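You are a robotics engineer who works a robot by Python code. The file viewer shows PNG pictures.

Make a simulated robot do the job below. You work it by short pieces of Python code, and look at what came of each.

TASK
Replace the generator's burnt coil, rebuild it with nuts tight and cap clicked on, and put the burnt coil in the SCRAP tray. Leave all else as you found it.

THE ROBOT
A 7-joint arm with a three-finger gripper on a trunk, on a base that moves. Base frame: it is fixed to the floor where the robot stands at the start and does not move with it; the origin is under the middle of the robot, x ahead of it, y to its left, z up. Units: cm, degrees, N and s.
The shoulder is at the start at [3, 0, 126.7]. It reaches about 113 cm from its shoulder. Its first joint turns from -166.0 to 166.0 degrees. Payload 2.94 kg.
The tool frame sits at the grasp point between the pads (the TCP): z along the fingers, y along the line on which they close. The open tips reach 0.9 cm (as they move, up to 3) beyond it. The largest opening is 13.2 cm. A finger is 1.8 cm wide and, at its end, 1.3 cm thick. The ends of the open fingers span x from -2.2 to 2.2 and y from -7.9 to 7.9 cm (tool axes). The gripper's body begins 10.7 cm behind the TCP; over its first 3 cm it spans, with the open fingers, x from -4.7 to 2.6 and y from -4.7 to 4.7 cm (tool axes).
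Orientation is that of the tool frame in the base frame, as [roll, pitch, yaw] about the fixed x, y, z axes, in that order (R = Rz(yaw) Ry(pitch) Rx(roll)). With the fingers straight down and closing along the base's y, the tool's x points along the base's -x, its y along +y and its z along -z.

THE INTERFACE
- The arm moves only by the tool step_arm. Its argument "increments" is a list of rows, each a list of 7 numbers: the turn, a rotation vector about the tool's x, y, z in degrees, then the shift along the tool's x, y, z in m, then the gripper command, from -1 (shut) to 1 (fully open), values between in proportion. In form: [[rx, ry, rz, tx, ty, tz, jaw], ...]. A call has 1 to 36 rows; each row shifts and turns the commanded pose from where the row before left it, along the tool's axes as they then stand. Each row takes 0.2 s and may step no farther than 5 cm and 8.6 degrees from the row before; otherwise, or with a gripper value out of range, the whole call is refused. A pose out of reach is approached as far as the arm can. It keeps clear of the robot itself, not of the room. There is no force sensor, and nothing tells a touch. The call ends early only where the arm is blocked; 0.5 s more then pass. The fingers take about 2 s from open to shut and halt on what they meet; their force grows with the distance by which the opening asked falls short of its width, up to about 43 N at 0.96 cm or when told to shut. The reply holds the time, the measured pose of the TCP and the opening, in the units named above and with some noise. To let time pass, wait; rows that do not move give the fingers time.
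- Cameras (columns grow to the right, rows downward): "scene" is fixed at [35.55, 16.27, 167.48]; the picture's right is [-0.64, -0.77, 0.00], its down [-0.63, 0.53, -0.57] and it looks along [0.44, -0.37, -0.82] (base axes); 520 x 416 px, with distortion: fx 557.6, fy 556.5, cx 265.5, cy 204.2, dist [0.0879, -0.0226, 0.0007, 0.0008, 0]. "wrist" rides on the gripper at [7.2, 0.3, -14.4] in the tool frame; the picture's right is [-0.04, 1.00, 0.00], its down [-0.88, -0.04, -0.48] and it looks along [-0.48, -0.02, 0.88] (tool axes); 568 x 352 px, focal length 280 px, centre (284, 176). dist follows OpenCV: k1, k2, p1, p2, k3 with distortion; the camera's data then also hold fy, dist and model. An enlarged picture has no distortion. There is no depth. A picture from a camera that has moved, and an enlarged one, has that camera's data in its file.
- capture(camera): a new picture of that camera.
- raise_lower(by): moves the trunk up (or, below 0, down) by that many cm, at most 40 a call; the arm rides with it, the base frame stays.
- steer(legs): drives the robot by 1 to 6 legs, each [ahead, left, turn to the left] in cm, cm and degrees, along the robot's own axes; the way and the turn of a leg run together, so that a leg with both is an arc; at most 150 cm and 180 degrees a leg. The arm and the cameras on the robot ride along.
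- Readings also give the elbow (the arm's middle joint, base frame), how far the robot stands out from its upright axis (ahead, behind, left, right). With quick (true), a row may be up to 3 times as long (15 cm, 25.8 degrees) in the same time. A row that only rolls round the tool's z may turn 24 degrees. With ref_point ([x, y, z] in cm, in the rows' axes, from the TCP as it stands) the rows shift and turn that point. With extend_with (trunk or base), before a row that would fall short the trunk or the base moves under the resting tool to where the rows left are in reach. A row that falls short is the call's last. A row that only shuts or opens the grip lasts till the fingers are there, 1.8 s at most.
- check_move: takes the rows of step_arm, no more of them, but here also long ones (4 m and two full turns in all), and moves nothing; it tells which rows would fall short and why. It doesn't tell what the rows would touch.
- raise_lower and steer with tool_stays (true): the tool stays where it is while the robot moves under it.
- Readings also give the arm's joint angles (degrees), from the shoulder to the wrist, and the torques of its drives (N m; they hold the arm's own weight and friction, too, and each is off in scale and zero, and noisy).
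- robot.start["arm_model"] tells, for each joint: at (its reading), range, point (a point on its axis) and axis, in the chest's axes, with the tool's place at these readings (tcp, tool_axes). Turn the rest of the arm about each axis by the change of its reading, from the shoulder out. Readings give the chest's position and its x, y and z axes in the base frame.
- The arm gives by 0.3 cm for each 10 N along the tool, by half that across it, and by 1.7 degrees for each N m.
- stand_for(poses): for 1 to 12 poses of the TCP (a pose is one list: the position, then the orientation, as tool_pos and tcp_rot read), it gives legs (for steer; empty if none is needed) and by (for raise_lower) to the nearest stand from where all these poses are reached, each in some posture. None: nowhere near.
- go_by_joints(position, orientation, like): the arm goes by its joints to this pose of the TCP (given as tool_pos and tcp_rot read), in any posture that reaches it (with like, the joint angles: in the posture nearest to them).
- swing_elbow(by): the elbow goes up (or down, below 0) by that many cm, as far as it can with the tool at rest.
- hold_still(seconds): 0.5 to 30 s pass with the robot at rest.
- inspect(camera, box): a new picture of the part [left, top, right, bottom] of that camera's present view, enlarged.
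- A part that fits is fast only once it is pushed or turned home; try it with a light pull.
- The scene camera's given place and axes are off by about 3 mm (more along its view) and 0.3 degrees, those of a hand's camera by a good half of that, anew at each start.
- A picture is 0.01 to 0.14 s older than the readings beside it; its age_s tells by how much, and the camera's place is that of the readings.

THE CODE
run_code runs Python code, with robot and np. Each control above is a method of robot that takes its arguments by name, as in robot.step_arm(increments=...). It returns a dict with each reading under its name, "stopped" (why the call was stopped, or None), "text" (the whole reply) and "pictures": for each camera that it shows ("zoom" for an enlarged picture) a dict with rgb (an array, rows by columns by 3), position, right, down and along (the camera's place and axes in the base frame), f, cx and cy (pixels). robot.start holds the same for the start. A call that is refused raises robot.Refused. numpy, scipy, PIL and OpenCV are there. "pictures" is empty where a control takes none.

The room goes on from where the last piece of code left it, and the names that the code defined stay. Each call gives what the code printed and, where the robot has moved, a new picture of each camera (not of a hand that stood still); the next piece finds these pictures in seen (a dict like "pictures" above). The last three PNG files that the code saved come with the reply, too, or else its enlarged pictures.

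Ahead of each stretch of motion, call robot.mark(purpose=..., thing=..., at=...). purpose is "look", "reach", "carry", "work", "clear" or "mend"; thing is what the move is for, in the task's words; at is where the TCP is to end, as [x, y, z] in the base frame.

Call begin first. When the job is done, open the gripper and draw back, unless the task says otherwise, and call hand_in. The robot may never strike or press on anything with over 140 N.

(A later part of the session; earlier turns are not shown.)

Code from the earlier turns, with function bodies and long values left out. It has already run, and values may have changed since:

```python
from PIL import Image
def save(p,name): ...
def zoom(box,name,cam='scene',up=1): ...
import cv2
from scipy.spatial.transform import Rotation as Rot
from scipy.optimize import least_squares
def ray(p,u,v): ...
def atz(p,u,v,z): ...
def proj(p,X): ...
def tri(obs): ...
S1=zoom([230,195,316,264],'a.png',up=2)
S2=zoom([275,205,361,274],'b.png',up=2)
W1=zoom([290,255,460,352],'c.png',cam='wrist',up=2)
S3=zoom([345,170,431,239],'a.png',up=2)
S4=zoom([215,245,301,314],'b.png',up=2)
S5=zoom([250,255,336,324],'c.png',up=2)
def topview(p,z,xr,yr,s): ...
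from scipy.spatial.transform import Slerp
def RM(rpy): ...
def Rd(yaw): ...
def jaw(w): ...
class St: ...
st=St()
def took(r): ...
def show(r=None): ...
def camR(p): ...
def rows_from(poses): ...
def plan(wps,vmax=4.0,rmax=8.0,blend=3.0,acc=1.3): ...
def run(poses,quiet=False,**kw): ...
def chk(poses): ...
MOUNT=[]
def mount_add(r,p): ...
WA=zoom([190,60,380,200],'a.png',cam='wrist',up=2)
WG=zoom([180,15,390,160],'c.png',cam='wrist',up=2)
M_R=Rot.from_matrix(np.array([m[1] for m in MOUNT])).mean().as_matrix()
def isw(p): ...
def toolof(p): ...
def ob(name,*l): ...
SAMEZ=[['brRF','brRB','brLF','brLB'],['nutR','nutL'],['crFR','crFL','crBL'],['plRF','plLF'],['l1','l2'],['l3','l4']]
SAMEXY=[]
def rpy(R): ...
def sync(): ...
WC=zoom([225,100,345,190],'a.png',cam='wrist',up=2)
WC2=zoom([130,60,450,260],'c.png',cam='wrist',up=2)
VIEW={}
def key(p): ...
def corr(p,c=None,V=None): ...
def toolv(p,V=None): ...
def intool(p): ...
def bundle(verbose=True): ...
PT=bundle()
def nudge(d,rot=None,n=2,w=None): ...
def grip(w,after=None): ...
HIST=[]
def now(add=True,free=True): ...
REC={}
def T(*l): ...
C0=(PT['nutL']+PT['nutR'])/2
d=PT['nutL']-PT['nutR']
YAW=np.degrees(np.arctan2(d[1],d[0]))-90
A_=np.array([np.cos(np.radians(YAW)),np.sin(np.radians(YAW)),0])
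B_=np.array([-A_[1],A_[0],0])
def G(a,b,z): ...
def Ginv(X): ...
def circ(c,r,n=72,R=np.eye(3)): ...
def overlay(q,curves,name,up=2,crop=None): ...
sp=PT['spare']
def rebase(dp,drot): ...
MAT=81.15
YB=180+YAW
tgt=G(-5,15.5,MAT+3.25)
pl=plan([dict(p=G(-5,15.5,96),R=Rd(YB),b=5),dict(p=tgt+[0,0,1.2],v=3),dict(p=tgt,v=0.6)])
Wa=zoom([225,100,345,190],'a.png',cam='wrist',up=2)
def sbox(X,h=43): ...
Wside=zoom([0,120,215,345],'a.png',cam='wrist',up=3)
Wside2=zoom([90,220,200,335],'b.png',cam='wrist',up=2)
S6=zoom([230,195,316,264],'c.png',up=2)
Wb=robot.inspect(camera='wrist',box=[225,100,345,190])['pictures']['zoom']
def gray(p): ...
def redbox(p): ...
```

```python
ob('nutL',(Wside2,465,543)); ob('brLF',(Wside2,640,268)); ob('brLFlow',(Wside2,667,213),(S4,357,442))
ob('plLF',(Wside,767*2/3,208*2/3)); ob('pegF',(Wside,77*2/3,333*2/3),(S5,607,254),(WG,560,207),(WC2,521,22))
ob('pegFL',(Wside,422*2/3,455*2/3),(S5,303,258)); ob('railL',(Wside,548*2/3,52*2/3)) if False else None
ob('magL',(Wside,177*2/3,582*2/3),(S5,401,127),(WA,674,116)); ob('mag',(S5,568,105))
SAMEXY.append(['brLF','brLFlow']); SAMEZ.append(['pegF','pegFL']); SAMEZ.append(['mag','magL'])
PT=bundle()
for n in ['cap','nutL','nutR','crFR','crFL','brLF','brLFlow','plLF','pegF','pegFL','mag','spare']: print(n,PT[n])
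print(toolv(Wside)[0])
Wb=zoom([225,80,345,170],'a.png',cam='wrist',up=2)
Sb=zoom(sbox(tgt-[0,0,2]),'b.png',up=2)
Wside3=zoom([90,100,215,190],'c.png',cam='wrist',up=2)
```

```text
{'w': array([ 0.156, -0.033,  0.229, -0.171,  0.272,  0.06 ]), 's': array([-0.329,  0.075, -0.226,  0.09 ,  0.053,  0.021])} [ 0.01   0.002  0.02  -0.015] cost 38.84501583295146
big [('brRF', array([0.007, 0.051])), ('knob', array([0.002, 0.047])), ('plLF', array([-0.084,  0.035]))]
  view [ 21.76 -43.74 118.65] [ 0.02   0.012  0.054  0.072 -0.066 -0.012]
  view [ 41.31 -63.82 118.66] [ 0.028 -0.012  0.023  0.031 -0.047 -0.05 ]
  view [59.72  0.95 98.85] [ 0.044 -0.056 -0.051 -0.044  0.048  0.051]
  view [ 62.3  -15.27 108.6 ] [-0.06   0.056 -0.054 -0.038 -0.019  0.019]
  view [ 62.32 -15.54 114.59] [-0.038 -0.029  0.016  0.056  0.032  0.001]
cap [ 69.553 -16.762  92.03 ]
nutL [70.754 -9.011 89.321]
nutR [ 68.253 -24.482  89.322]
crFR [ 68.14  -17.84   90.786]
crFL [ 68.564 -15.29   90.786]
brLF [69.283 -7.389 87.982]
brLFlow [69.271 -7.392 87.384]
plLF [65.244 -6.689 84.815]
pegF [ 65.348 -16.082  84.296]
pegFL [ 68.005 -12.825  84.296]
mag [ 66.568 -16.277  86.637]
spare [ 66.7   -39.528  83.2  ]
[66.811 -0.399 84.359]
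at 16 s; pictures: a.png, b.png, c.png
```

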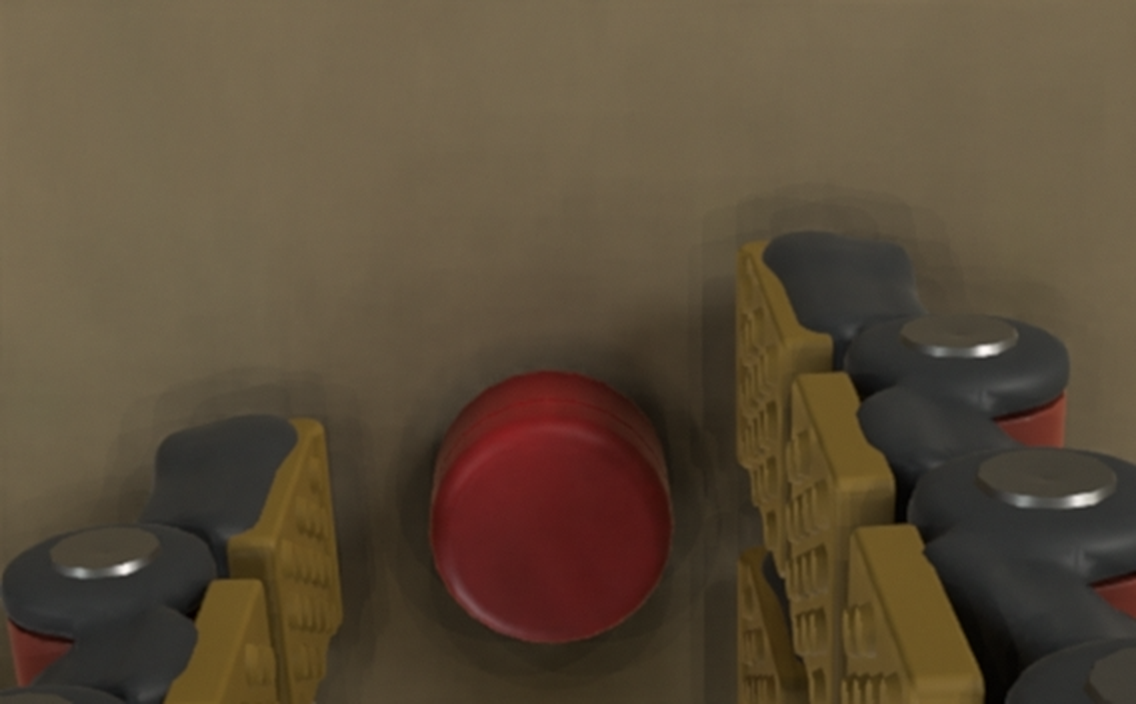

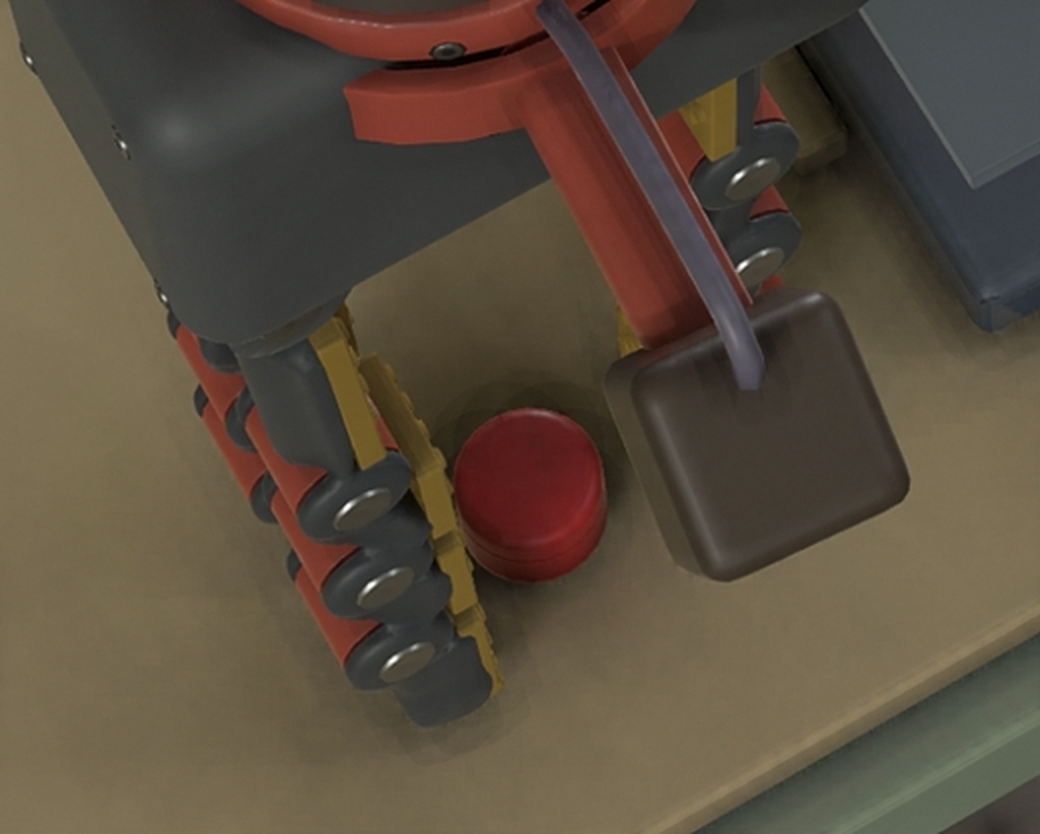

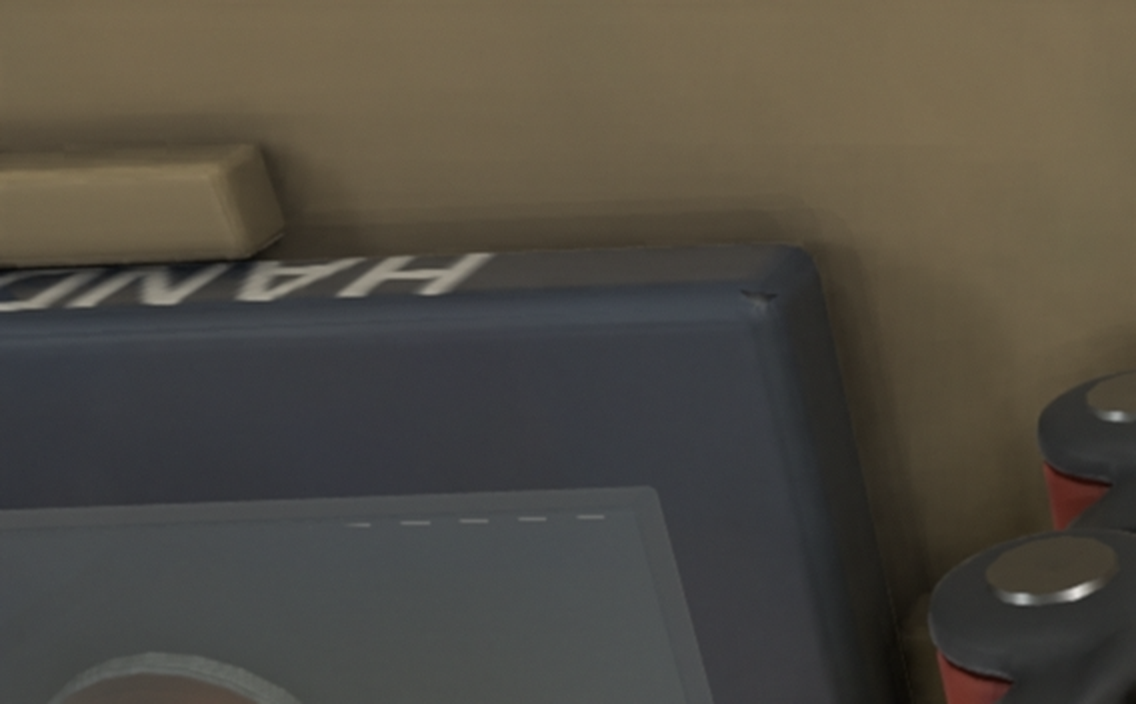

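```python
VIEW[key(Wside3)]=VIEW[key(Wside)]*np.array([1,1,0.3,1,1,1])
print('rail FL bottom',T((S5,415,715),(WG,791,21),(Wside3,257,141)))
print('base FL bottom',T((S5,105,805),(Wside3,815,243)))
print('base FL notch',T((S5,103,768),(Wside3,762,297),(Sb,988,300)))
print('plate FL low',T((S4,515,780),(Wside3,656,486),(WG,1030,103)))
print('H top',T((S5,266,690),(Wside3,436,295)))
q=intool(Wb)
for z in [2.1,2.3,2.5,2.7]:
    c=atz(q,551.5/2,529/2,z); a=atz(q,430/2,527/2,z); b=atz(q,674/2,527/2,z); print(z,c,np.linalg.norm(a-b))
q=intool(WC)
for z in [2.1,2.3]:
    c=atz(q,520/2,415/2,z); a=atz(q,399/2,413/2,z); b=atz(q,641.5/2,413/2,z); print(z,c,np.linalg.norm(a-b))
# crank now: rigid fit
def fitbox(obs,x0,model):
    def res(x):
        return np.concatenate([(proj(q,model(x,k))-[u/2,v/2]) for q,k,u,v in obs])
    s=least_squares(res,x0); return s.x,s.fun
q1=corr(S1);q6=corr(S6);qa=corr(WA);qc=corr(WC);qc2=corr(WC2)
def crank(x,k):
    R=RM([x[3],x[4],x[5]]); f,b,w,t=x[6:10]
    loc={'FL':[-f,w,0],'FR':[-f,-w,0],'BL':[b,w,0],'BR':[b,-w,0],'FLl':[-f,w,-t],'FRl':[-f,-w,-t],'BLl':[b,w,-t]}[k]
    return x[:3]+R@loc
x,f=fitbox([(q1,'FL',667,617),(q1,'FR',831,532),(q1,'BL',380,242),(q1,'FLl',668,659),(q1,'FRl',830,574),(q1,'BLl',382,280),(qa,'FL',643,224),(qa,'FR',489,228),(qa,'BL',644,595),(qa,'BR',513,599),(qc,'FR',361,239),(qc,'FL',669,226),(qc,'FLl',663,180),(qc2,'BL',601,546),(qc2,'BR',487,551)],[69.55,-16.77,90.6,0,4,-9,1.25,6.3,1.3,.9],lambda x,k:crank(np.r_[x[:6],1.3,x[7:]],k))
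print(x,f); CR=x.copy(); CR[6]=1.3
x,f=fitbox([(q6,'FL',663,611),(q6,'FR',826,522),(q6,'BL',378,263),(q6,'FLl',668,654),(q6,'FRl',831,565),(q6,'BLl',383,302)],CR[[0,1,3,4,5]],lambda x,k:crank(np.r_[x[:2],CR[2]+.05,x[2:5],CR[6:]],k)); print(x,f)
print('shaft top',[Ginv(atz(q6,701/2,474/2,z)) for z in (91.2,91.4,91.6)],'hub top',[Ginv(atz(q6,699/2,515/2,z)) for z in (90.2,90.4,90.6)])
```

```text
rail FL bottom (array([ 62.988, -10.564,  81.01 ]), [0.01, 0.012, 0.003])
base FL bottom (array([64.762, -6.505, 80.827]), [0.011, 0.011])
base FL notch (array([64.684, -6.44 , 82.291]), [0.023, 0.009, 0.031])
plate FL low (array([65.216, -6.656, 84.587]), [0.041, 0.013, 0.038])
H top (array([64.101, -8.798, 82.506]), [0.021, 0.021])
2.1 [0.246 0.154 2.1  ] 1.963922278749244
2.3 [0.162 0.151 2.3  ] 1.9880003372915267
2.5 [0.078 0.148 2.5  ] 2.0120783958338095
2.7 [-0.006  0.144  2.7  ] 2.0361564543760924
2.1 [-0.117 -0.118  2.1  ] 1.9713477974150855
2.3 [-0.205 -0.124  2.3  ] 1.9955168942204795
[ 69.638 -16.778  90.664   0.069   4.342  -9.199 117.301   6.187   1.293
   0.96 ] [-0.111  0.208 -0.079 -0.065 -0.31  -0.902 -0.256 -0.364  0.098 -0.457
  0.171  1.125 -0.415 -0.26  -0.215  0.389 -0.173 -0.107 -0.193 -0.143
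  0.246 -0.37  -0.074 -0.455  0.148  0.305 -0.206  0.413  0.237  0.066]
[ 69.698 -16.753  -1.758   8.64   -9.047] [-0.123  0.062  0.211 -0.32  -0.66  -1.396  0.165  0.338 -0.169  0.139
  0.576  1.155]
shaft top [array([ 0.258, -0.113, 91.2  ]), array([ 0.156, -0.041, 91.4  ]), array([ 0.053,  0.032, 91.6  ])] hub top [array([ 0.232, -0.105, 90.2  ]), array([ 0.132, -0.033, 90.4  ]), array([ 0.031,  0.038, 90.6  ])]
at 16 s; pictures: none, as the robot has not moved
```

```python
MAT=80.95
PICS={}
Rc=RM([0,8.6,-9.05]); hole=np.array([69.66,-16.76,90.70])
Rg=Rc@RM([180,0,180]); pg=hole+Rc@[2.3,0,2.2]
robot.mark(purpose='reach',thing='crank',at=list(pg))
pl=plan([dict(p=st.cp+[0,0,12.5],b=6,w=3.4),dict(p=pg+Rc@[0,0,5.5],R=Rg,w=4.2,b=3),dict(p=pg+Rc@[0,0,1.5],v=2),dict(p=pg,v=0.8)]); chk(pl)
print(np.array([Ginv(p[0]) for p in pl]))
run(pl); now()
Wk=zoom([205,75,365,235],'a.png',cam='wrist',up=2)
Sk=zoom([235,190,321,259],'b.png',up=2)
```

```text
13 every row is in reach
[[-5.    15.5   85.32 ]
 [-5.    15.5   87.491]
 [-5.    15.5   90.906]
 [-4.571 14.726 94.68 ]
 [-3.072 12.02  96.936]
 [-1.186  8.618 97.376]
 [ 0.712  5.192 97.613]
 [ 2.424  2.104 97.827]
 [ 3.32   0.252 97.098]
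 [ 3.141  0.048 95.179]
 [ 2.951  0.047 93.923]
 [ 2.833  0.047 93.147]
 [ 2.74   0.047 92.531]]
t 19.4 pos [ 72.18 -17.1   92.51] rot [179.7  -8.7 171.2] w 4.17 stop None
   q [-2.2 25.8 33.6 94.4  3.4 34.4  8. ] tau [  1.42 -25.26 -19.17  -7.97   0.12   0.97   0.2 ] chest [ 20.25 -19.9  126.56]
   meas-cmd [-0.051  0.069 -0.021] [0.309 0.053 0.205]
   tool [ 72.14  -17.117  92.535] err [-0.091  0.052  0.004] rot err [0.208 0.    0.128]
at 19 s; pictures: scene, wrist, a.png, b.png
```

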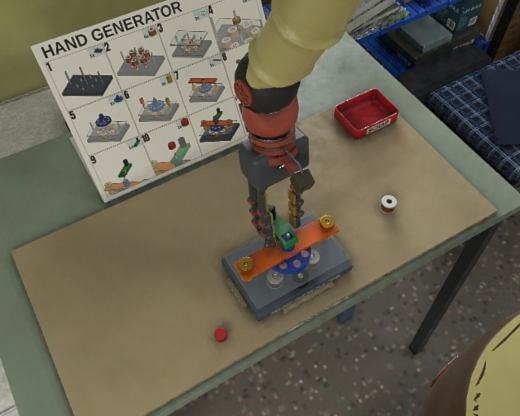

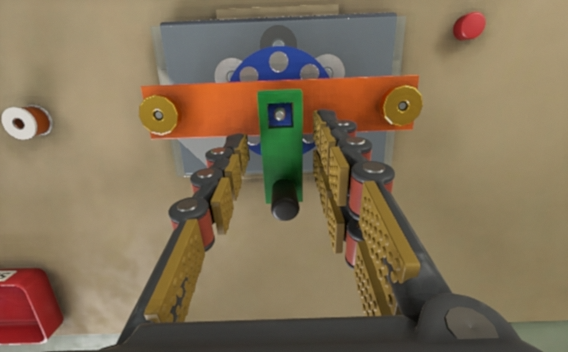

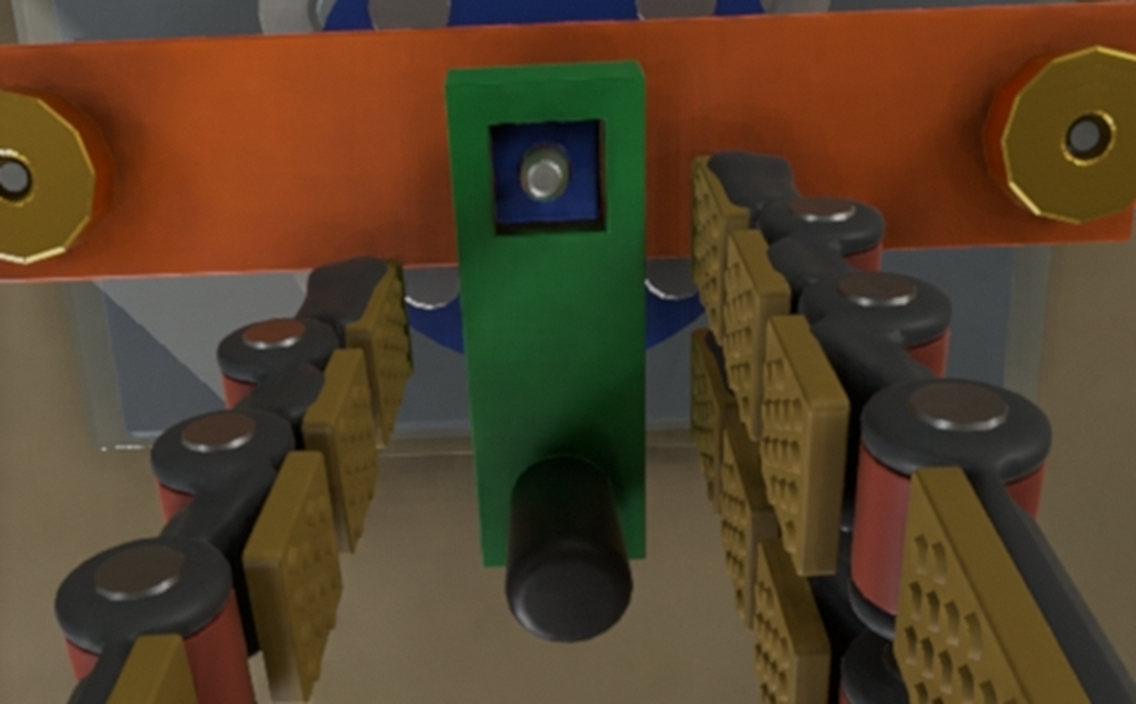

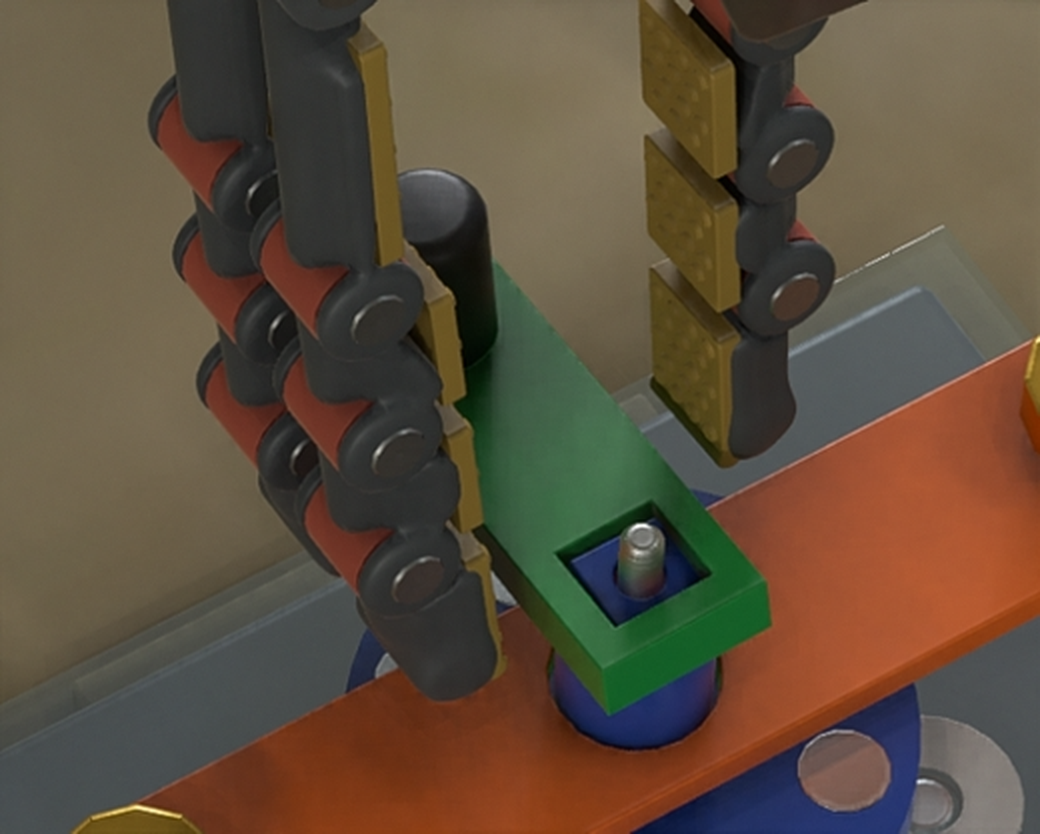

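```python
q=intool(Wk)
def crank_t(x,k): # crank in tool frame
    f,b,w,t=CR[6:10]; loc={'FL':[-f,w,0],'FR':[-f,-w,0],'BL':[b,w,0],'BR':[b,-w,0]}[k]
    return x[:3]+RM([180,0,180])@RM(x[3:6])@loc
x,f=fitbox([(q,'FR',446,87),(q,'FL',646,78),(q,'BR',484,566),(q,'BL',646,557)],[2.3,0,2.2,0,0,0],crank_t); print(x,f)
print('hole corners',[atz(q,u/2,v/2,x[2]) for u,v in [(489,124),(603,119),(495,237),(607,231)]])
ob('nutL',(Wk,1087,137)); ob('nutR',(Wk,10,179)); ob('brLB',(Wk,1133,239)); ob('shaft',(Wk,545,178),(S6,701,474),(Sk,642,535))
PT=bundle(False); print(PT['shaft'],Ginv(PT['shaft']),VIEW[key(Wk)])
run(grip(1.4)); now(free=False)
Wk2=zoom([205,75,365,235],'a.png',cam='wrist',up=2)
```

```text
[ 2.306  0.128  1.989 -2.49   0.541 -0.466] [ 0.036  0.015 -0.033  0.006 -0.13  -0.006  0.127 -0.019]
hole corners [array([ 3.101, -0.639,  1.989]), array([3.102, 0.86 , 1.989]), array([ 1.553, -0.665,  1.989]), array([1.572, 0.875, 1.989])]
[ 69.491 -16.682  91.744] [-0.042  0.09  91.744] [ 0.03  -0.09  -0.099 -0.07   0.019 -0.038]
t 20.6 pos [ 72.21 -17.07  92.46] rot [179.8  -8.7 171.2] w 2.6 stop None
   q [-2.2 25.9 33.6 94.3  3.3 34.5  8.1] tau [  1.44 -26.01 -18.78  -7.68   0.18   1.05   0.16] chest [ 20.23 -19.88 126.55]
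   meas-cmd [-0.021  0.099 -0.071] [0.211 0.068 0.22 ]
   tool [ 72.165 -17.081  92.481] err [-0.065  0.088 -0.05 ] rot err [0.157 0.054 0.128]
at 21 s; pictures: scene, wrist, a.png
```

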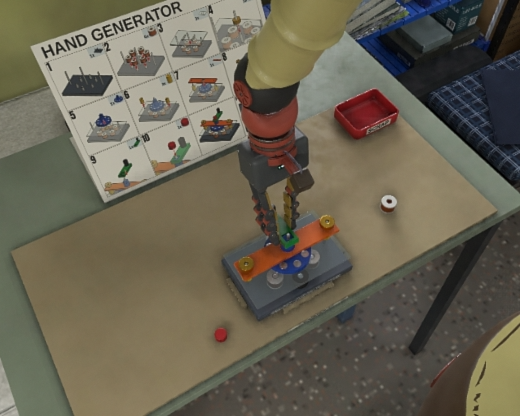

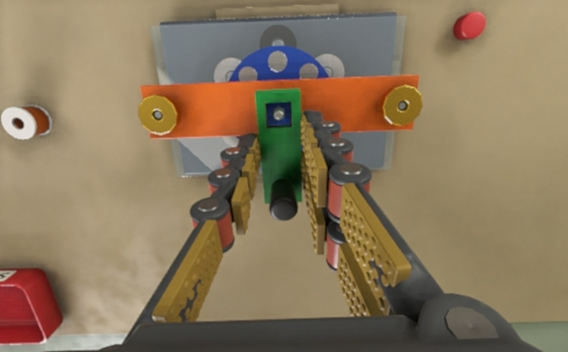

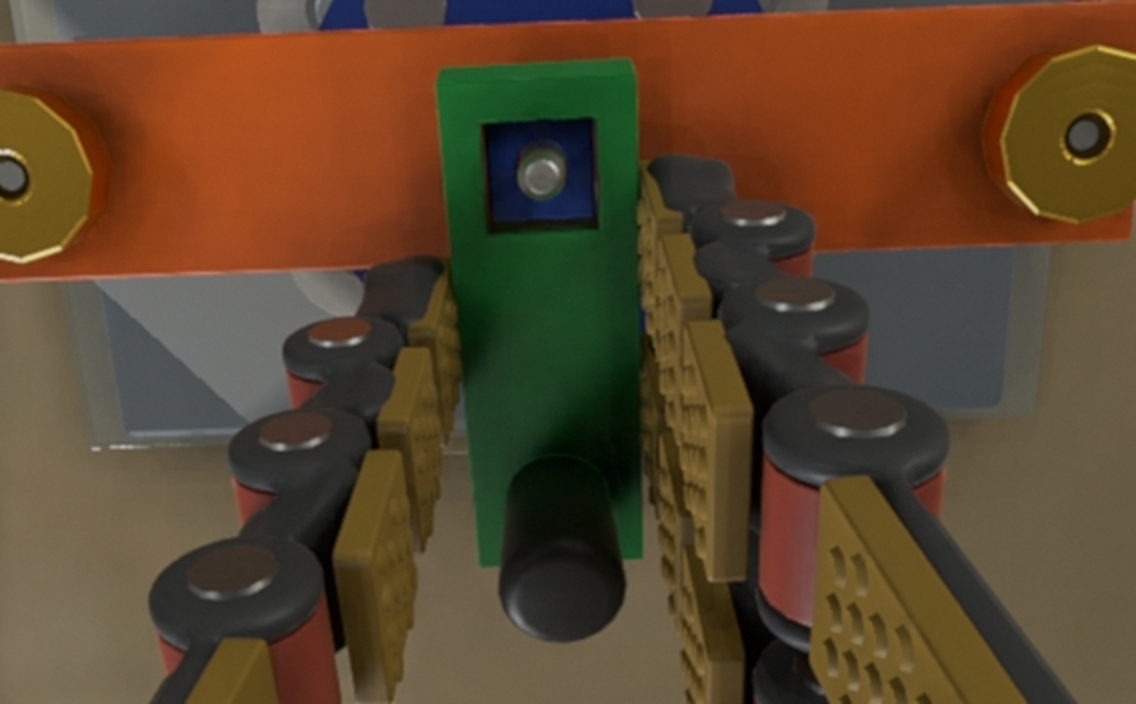

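```python
piv=st.cp+st.cR@[2.3,0,2.5]; Rl=Rd(171.0)
p1=piv+[0,0.03,0.25]-Rl@[2.3,0,2.5]
REC['crank_on']=(p1-[0,0,.25],Rl)
tgt=G(4,15.5,MAT+3.05)
robot.mark(purpose='carry',thing='crank',at=list(tgt))
pl=[]
for k,(f,dz) in enumerate([(0.25,0.04),(0.6,0.12),(0.9,0.3),(1,0.6)]):
    R=Slerp([0,1],Rot.from_matrix([st.cR,Rl]))(f).as_matrix(); pl.append((piv+[0,0.03*f,dz]-R@[2.3,0,2.5],R,st.cw))
def plan_after(pl,wps,**kw):
    s=(st.cp,st.cR,st.cw); st.cp,st.cR,st.cw=pl[-1][0].copy(),pl[-1][1].copy(),pl[-1][2]
    try: return pl+plan(wps,**kw)
    finally: st.cp,st.cR,st.cw=s
top=pl[-1][0]
pl=plan_after(pl,[dict(p=top+[0,0,2.0],v=0.9),dict(p=top+[0,0,4.2],v=2,b=1.8),dict(p=G(4,15.5,96),R=Rd(YB),b=5),dict(p=tgt+[0,0,1.2],v=3),dict(p=tgt,v=0.6)]); chk(pl)
run(pl); now()
PICS['crank_dn']=zoom([205,75,365,235],'a.png',cam='wrist',up=2)
Sa=zoom(sbox(tgt-[0,0,2]),'b.png',up=2)
S7=zoom([245,215,331,284],'c.png',up=2)
```

```text
18 every row is in reach
t 24.7 pos [75.97 -2.1  84.1 ] rot [179.8  -0.4 171.1] w 2.6 stop None
   q [-18.3  36.2  35.7  85.1   1.2  22.8  26.1] tau [  1.79 -28.83 -19.78  -7.66   0.19   0.6    0.09] chest [ 20.26 -19.69 126.51]
   meas-cmd [0.023 0.017 0.1  ] [0.26  0.364 0.306]
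   tool [75.942 -2.128 84.018] err [-0.004 -0.012  0.018] rot err [0.358 0.353 0.299]
at 25 s; pictures: scene, wrist, a.png, b.png, c.png
```

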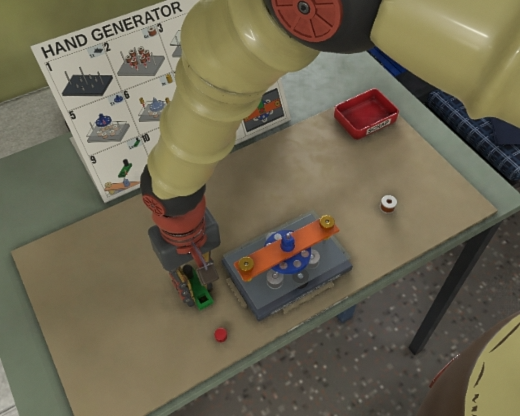

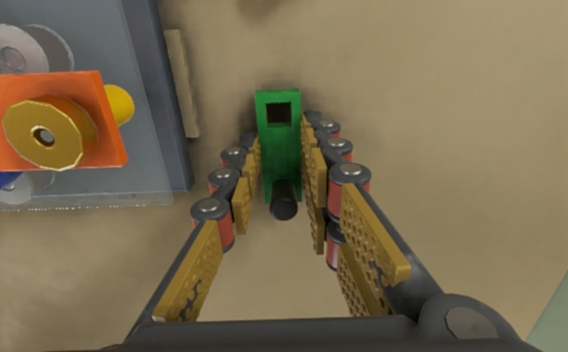

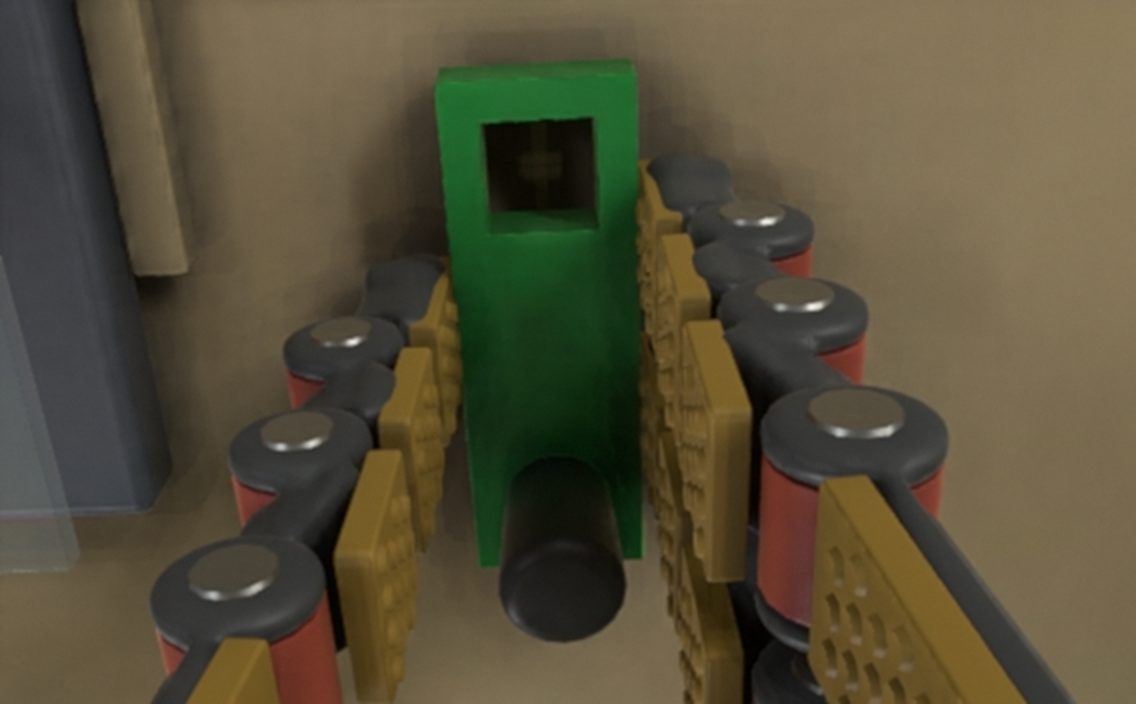

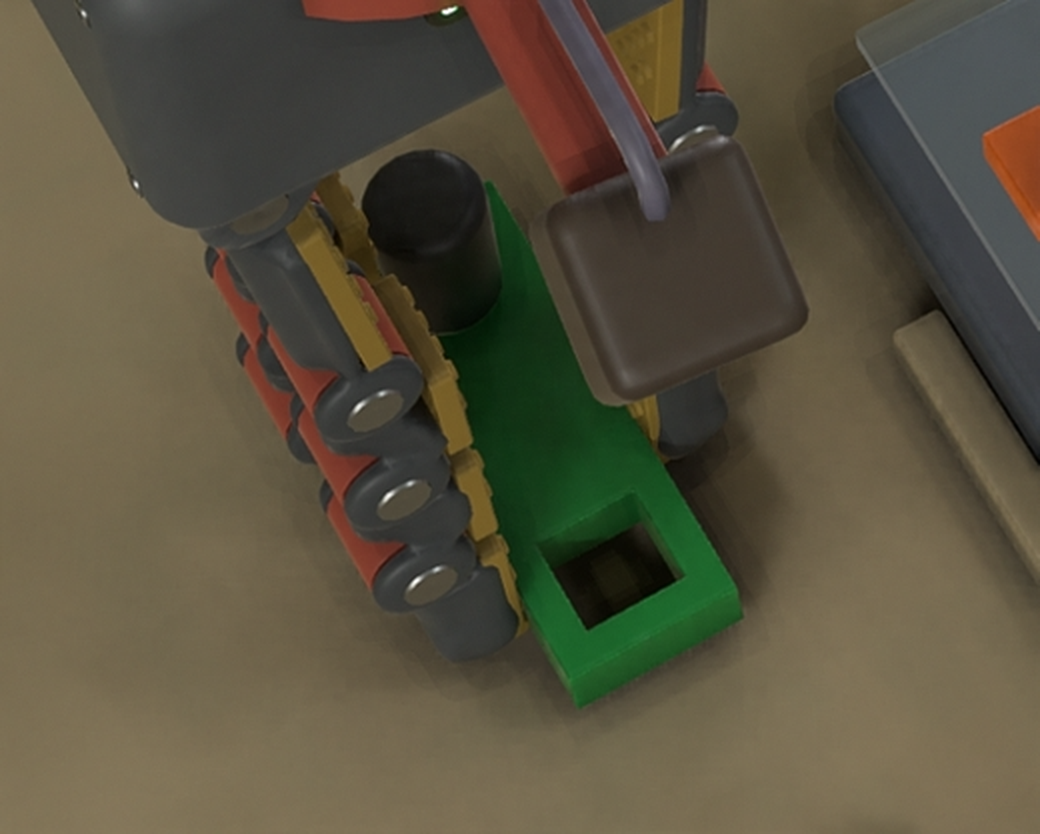

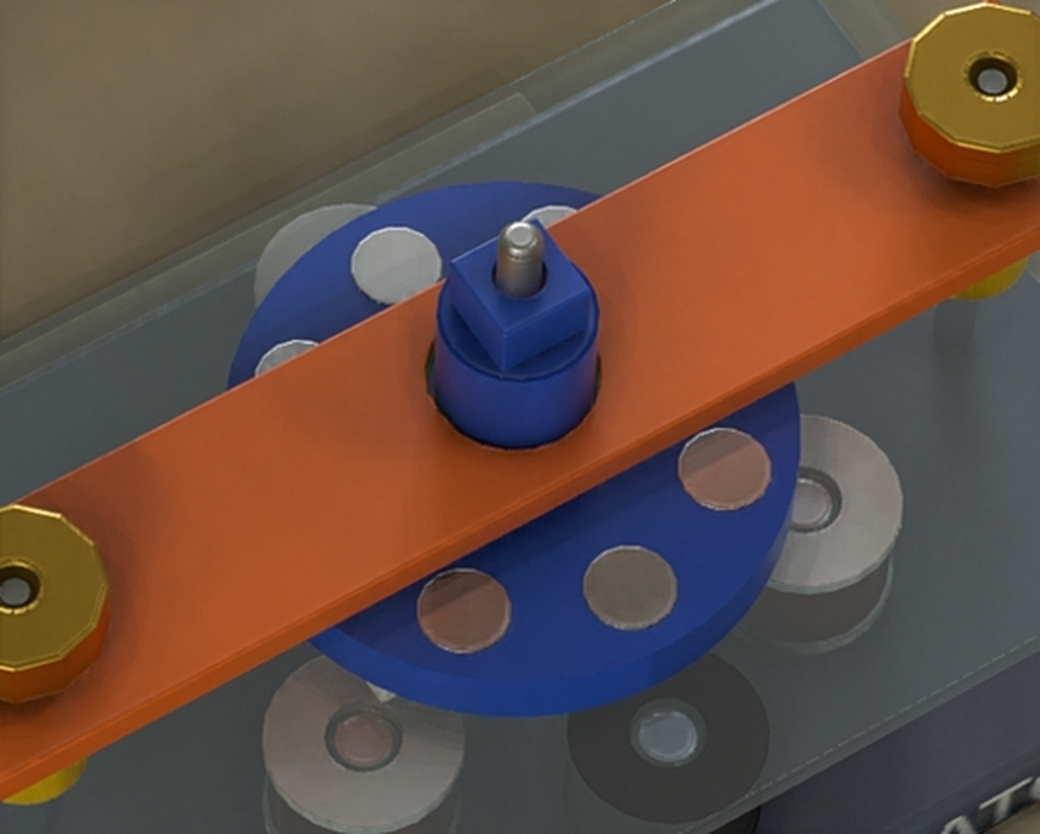

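```python
Wn=zoom([0,60,145,200],'a.png',cam='wrist',up=2)
def verts(p,pts,z,c):
    q=corr(p); X=np.array([atz(q,u/2,v/2,z) for u,v in pts]); m=X.mean(0); d=X-m
    ang=np.degrees(np.arctan2(d[:,1],d[:,0])); ph=np.degrees(np.angle(np.exp(1j*np.radians(ang)*12).mean()))/12
    print('centre',m,'r',np.linalg.norm(d,axis=1).mean(),'vertex phase',ph,ang%30); return ph
verts(S4,[(377,143),(424,153),(458,183),(470,228),(459,270),(423,298),(376,307),(330,296),(297,265),(285,221),(297,178),(330,151)],89.27,0)
verts(S2,[(632,122),(676,131),(709,160),(721,199),(712,238),(680,266),(636,274),(590,264),(555,236),(543,196),(553,157),(587,130)],89.27,0)
q7=corr(S7)
print('square',[Ginv(atz(q7,u/2,v/2,90.55)) for u,v in [(451,263),(538,220),(590,287),(505,333)]])
overlay(q7,[circ(G(0,0,89.65),1.08),circ(G(0,0,87.98),1.17),circ(G(0,0,86.62),4.0,n=200),circ(G(0,0,85.8),4.0,n=200),circ(G(0,0,91.6),.3)],'b.png')
```

```text
centre [70.781 -9.012 89.27 ] r 1.2427084177570336 vertex phase -10.577666095561378 [21.14  20.67  20.215 17.165 17.699 19.386 20.343 20.802 20.337 17.74
 17.077 20.335]
centre [ 68.281 -24.489  89.27 ] r 1.2658630506889865 vertex phase -11.83631835075753 [16.786 18.654 19.454 18.704 17.396 17.011 18.254 18.883 19.642 18.809
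 17.684 16.673]
square [array([ 0.652,  0.726, 90.55 ]), array([ 0.628, -0.64 , 90.55 ]), array([-0.623, -0.672, 90.55 ]), array([-0.647,  0.687, 90.55 ])]
at 25 s; pictures: a.png, b.png
```

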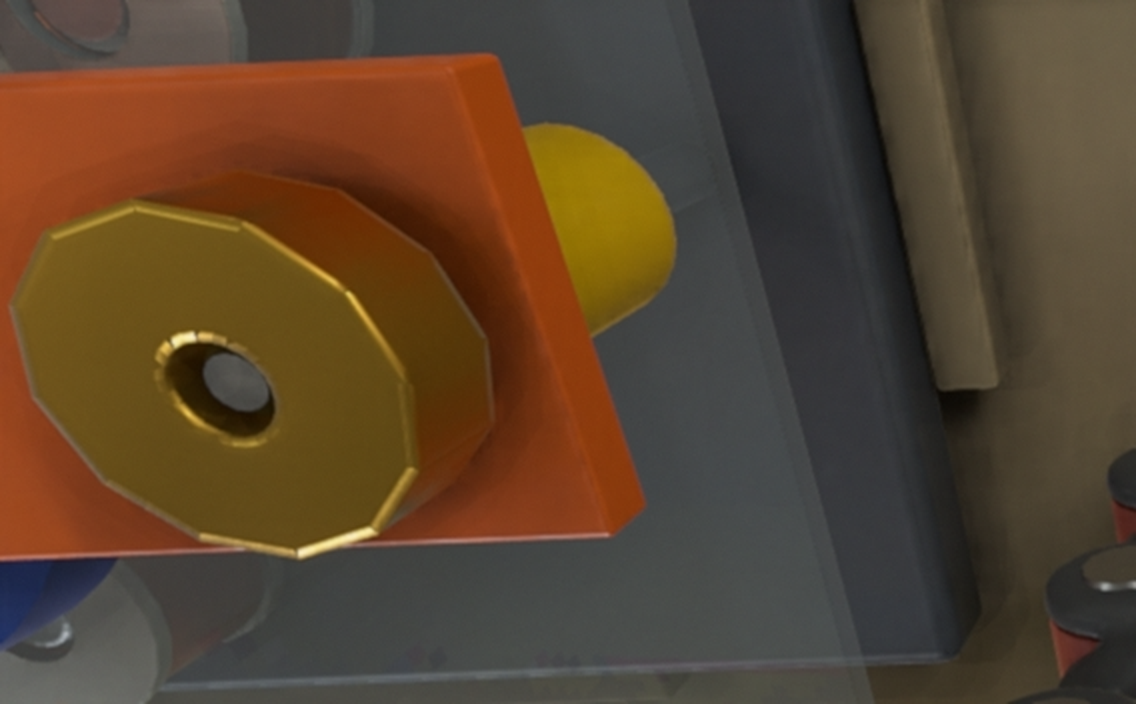

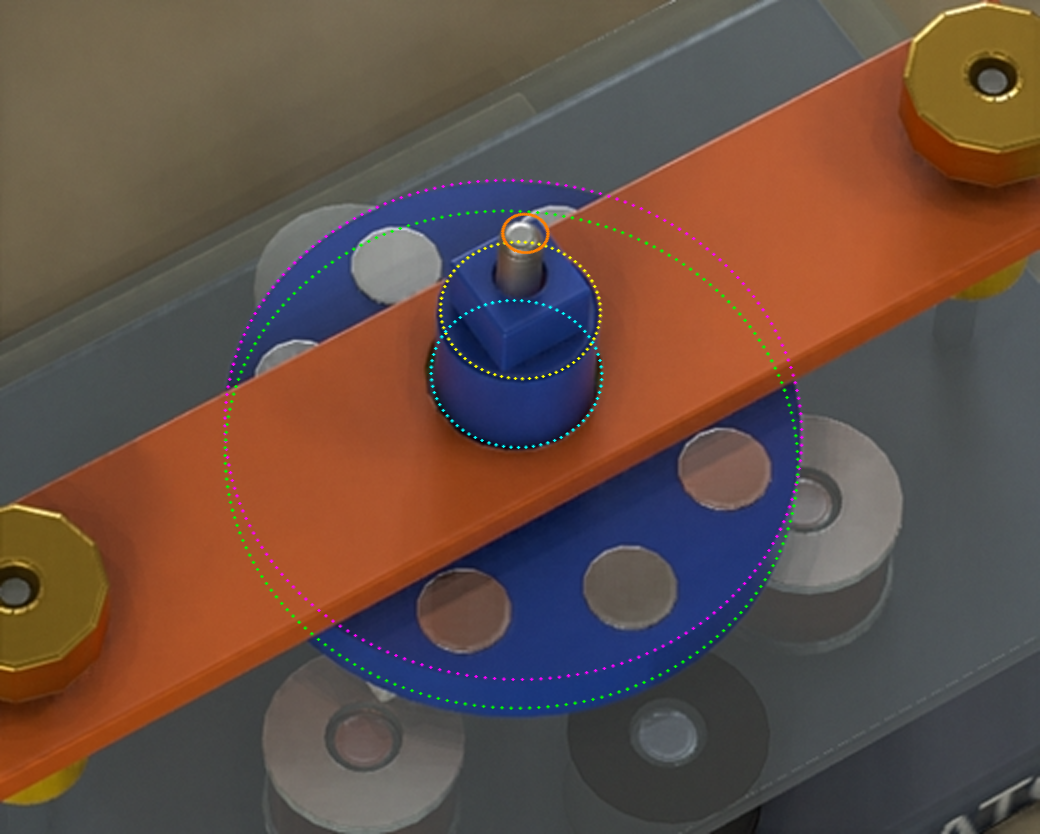

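```python
ob('nutL',(Wn,217,388)); ob('brLF',(Wn,450,70)); ob('brLFlow',(Wn,497,54)); ob('brLB',(Wn,610,535))
PT=bundle(False); print(PT['nutL'],PT['nutR'],PT['brLF'],PT['brLFlow'],PT['shaft'],VIEW[key(Wn)])
REC['crank_off']=(st.cp.copy(),st.cR.copy())
robot.mark(purpose='clear',thing='crank',at=list(st.cp+[0,0,6]))
run(grip(4.0),quiet=True); now()
PICS['crank_rel']=zoom([205,75,365,235],'a.png',cam='wrist',up=1)
NL=np.array([*PT['nutL'][:2],0]); 
robot.mark(purpose='reach',thing='left nut',at=list(NL+[0,0,91.2]))
pl=plan([dict(p=st.cp+[0,0,4.5],b=1),dict(p=st.cp+[-0.5,-0.7,10],R=Rd(140),b=3),dict(p=NL+[0,0,95.5],R=Rd(55),b=2),dict(p=NL+[0,0,92.8],R=Rd(34.6),b=0.5)],rmax=8.5); chk(pl)
print(np.array([[*Ginv(p[0]),rpy(p[1])[2]] for p in pl]))
run(pl); now()
Wm=zoom([225,85,345,175],'b.png',cam='wrist',up=2)
Wm2=zoom([0,0,568,352],'c.png',cam='wrist',up=2)
```

```text
[70.735 -9.004 89.368] [ 68.24  -24.458  89.367] [69.246 -7.375 88.058] [69.229 -7.377 87.461] [ 69.476 -16.691  91.773] [ 0.025  0.046 -0.073  0.008  0.     0.014]
   tool [75.919 -2.112 84.063] err [-0.027  0.005  0.063] rot err [0.306 0.404 0.295]
20 every row is in reach
[[  4.     15.5    84.941 170.793]
 [  4.     15.5    87.168 170.793]
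 [  3.942  15.384  89.323 166.182]
 [  3.838  15.173  90.833 157.729]
 [  3.69   14.881  92.255 149.276]
 [  3.383  14.296  93.355 140.824]
 [  3.138  13.832  93.827 132.371]
 [  2.867  13.323  94.165 123.918]
 [  2.553  12.732  94.415 115.466]
 [  2.198  12.066  94.582 107.013]
 [  1.834  11.384  94.731  98.56 ]
 [  1.47   10.702  94.88   90.107]
 [  1.105  10.019  95.03   81.655]
 [  0.741   9.337  95.179  73.202]
 [  0.394   8.686  95.285  64.749]
 [  0.143   8.215  95.144  56.296]
 [ -0.029   7.894  94.517  47.844]
 [ -0.043   7.868  93.607  40.698]
 [ -0.043   7.868  93.023  36.283]
 [ -0.043   7.868  92.8    34.6  ]]
t 30.1 pos [70.72 -9.05 92.9 ] rot [-179.7    0.1   34.7] w 3.99 stop None
   q [-12.6  20.   37.2  99.4   0.7  23.2 157.3] tau [  2.45 -22.64 -19.6   -8.4    0.17   0.82   0.16] chest [ 20.   -19.81 126.6 ]
   meas-cmd [-0.015 -0.046  0.1  ] [0.19  0.253 0.1  ]
   tool [70.769 -9.077 92.916] err [ 0.034 -0.073  0.116] rot err [0.274 0.137 0.105]
at 30 s; pictures: scene, wrist, a.png, b.png, c.png
```

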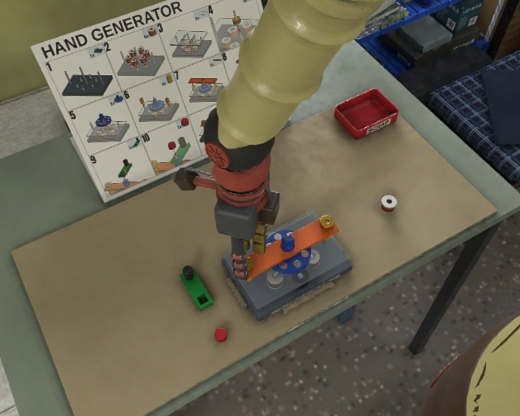

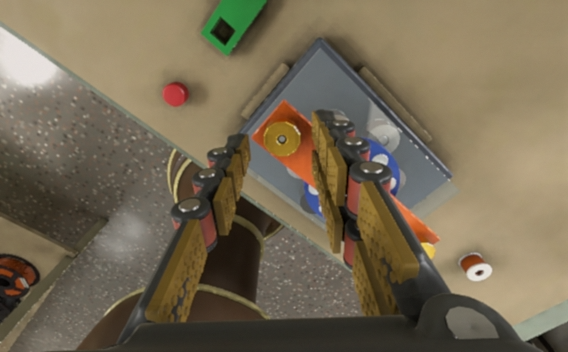

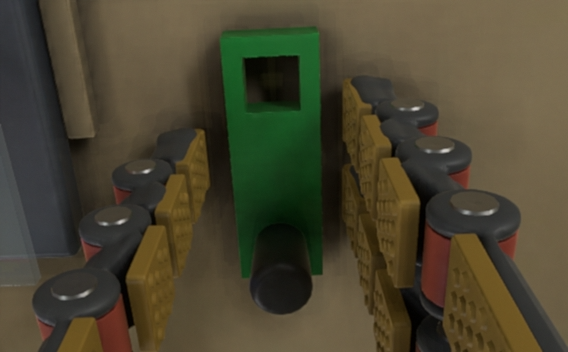

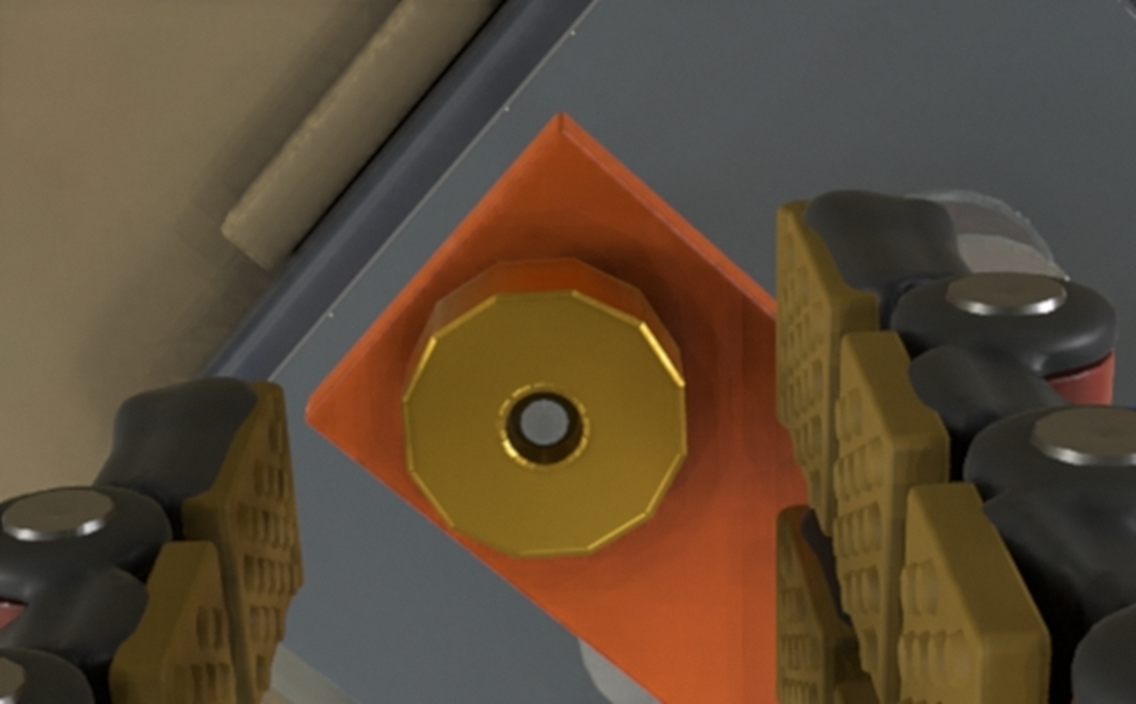

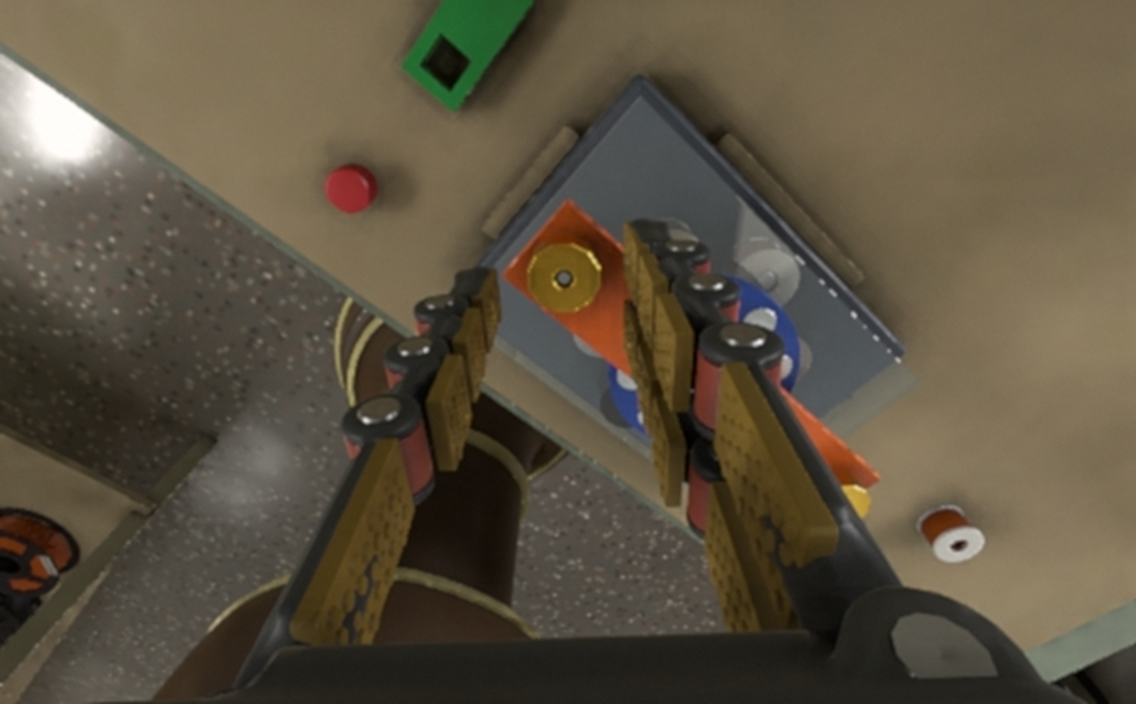

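```python
Wm3=zoom([400,200,520,300],'a.png',cam='wrist',up=2)
ob('nutL',(Wm,545,427)); ob('brLB',(Wm,563,131)); ob('brLF',(Wm,305,420)); ob('spare',(Wm2,958,545)); ob('brRB',(Wm2,880,481))
PT=bundle()
for n in ['nutL','nutR','brLF','spare','shaft','plLF','pegF']: print(n,PT[n])
pt,Rt=toolv(Wm); print(pt,rpy(Rt),'nut in tool',Rt.T@(PT['nutL']-pt))
q=intool(Wm); print([atz(q,545/2,427/2,z) for z in (3.4,3.5,3.6)])
print(np.mean([m[0] for m in MOUNT],0),np.std([m[0] for m in MOUNT],0),len(MOUNT),Rot.from_matrix(Rot.from_matrix(np.array([m[1] for m in MOUNT])).mean().as_matrix()@M_R.T).as_rotvec(degrees=True))
```

```text
{'w': array([ 0.129, -0.07 ,  0.33 , -0.274,  0.343,  0.105]), 's': array([ 0.109,  0.086, -0.03 ,  0.107, -0.245,  0.047])} [-0.001 -0.006  0.008 -0.023] cost 58.15407997358525
big [('brRF', array([0.029, 0.069])), ('spare', array([-0.045, -0.014])), ('brRB', array([ 0.049, -0.026])), ('knob', array([0.002, 0.049])), ('nutR', array([0.015, 0.042])), ('brLF', array([-0.003, -0.049])), ('plLF', array([-0.084,  0.029])), ('brRB', array([-0.013, -0.042]))]
  view [ 21.76 -43.74 118.65] [-0.036  0.018  0.089  0.175 -0.042 -0.04 ]
  view [ 41.31 -63.82 118.66] [ 0.037  0.003  0.     0.009 -0.03  -0.034]
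  view [59.72  0.95 98.85] [ 0.092 -0.074  0.024 -0.071  0.059  0.069]
  view [ 62.3  -15.27 108.6 ] [-0.042  0.084  0.008 -0.029 -0.017  0.053]
  view [ 62.32 -15.54 114.59] [-0.037 -0.007  0.064  0.061  0.019  0.032]
  view [ 67.3  -16.14 107.88] [ 0.065 -0.091 -0.069 -0.072  0.022 -0.026]
  view [68.98 -0.84 98.5 ] [ 0.074  0.039 -0.035  0.002  0.012  0.025]
  view [ 76.86  -5.28 107.35] [-0.164  0.026 -0.078 -0.101  0.059 -0.074]
nutL [70.811 -9.011 89.323]
nutR [ 68.314 -24.44   89.323]
brLF [69.313 -7.378 88.033]
spare [ 66.906 -39.479  83.036]
shaft [ 69.541 -16.692  91.737]
plLF [65.306 -6.692 84.836]
pegF [ 65.419 -16.055  84.315]
[70.606 -9.052 92.839] [-179.747    0.063   34.631] nut in tool [0.196 0.098 3.515]
[array([0.272, 0.101, 3.4  ]), array([0.234, 0.099, 3.5  ]), array([0.195, 0.097, 3.6  ])]
[  7.177   0.242 -14.433] [0.092 0.072 0.058] 15 [0.009 0.017 0.02 ]
at 30 s; pictures: a.png
```

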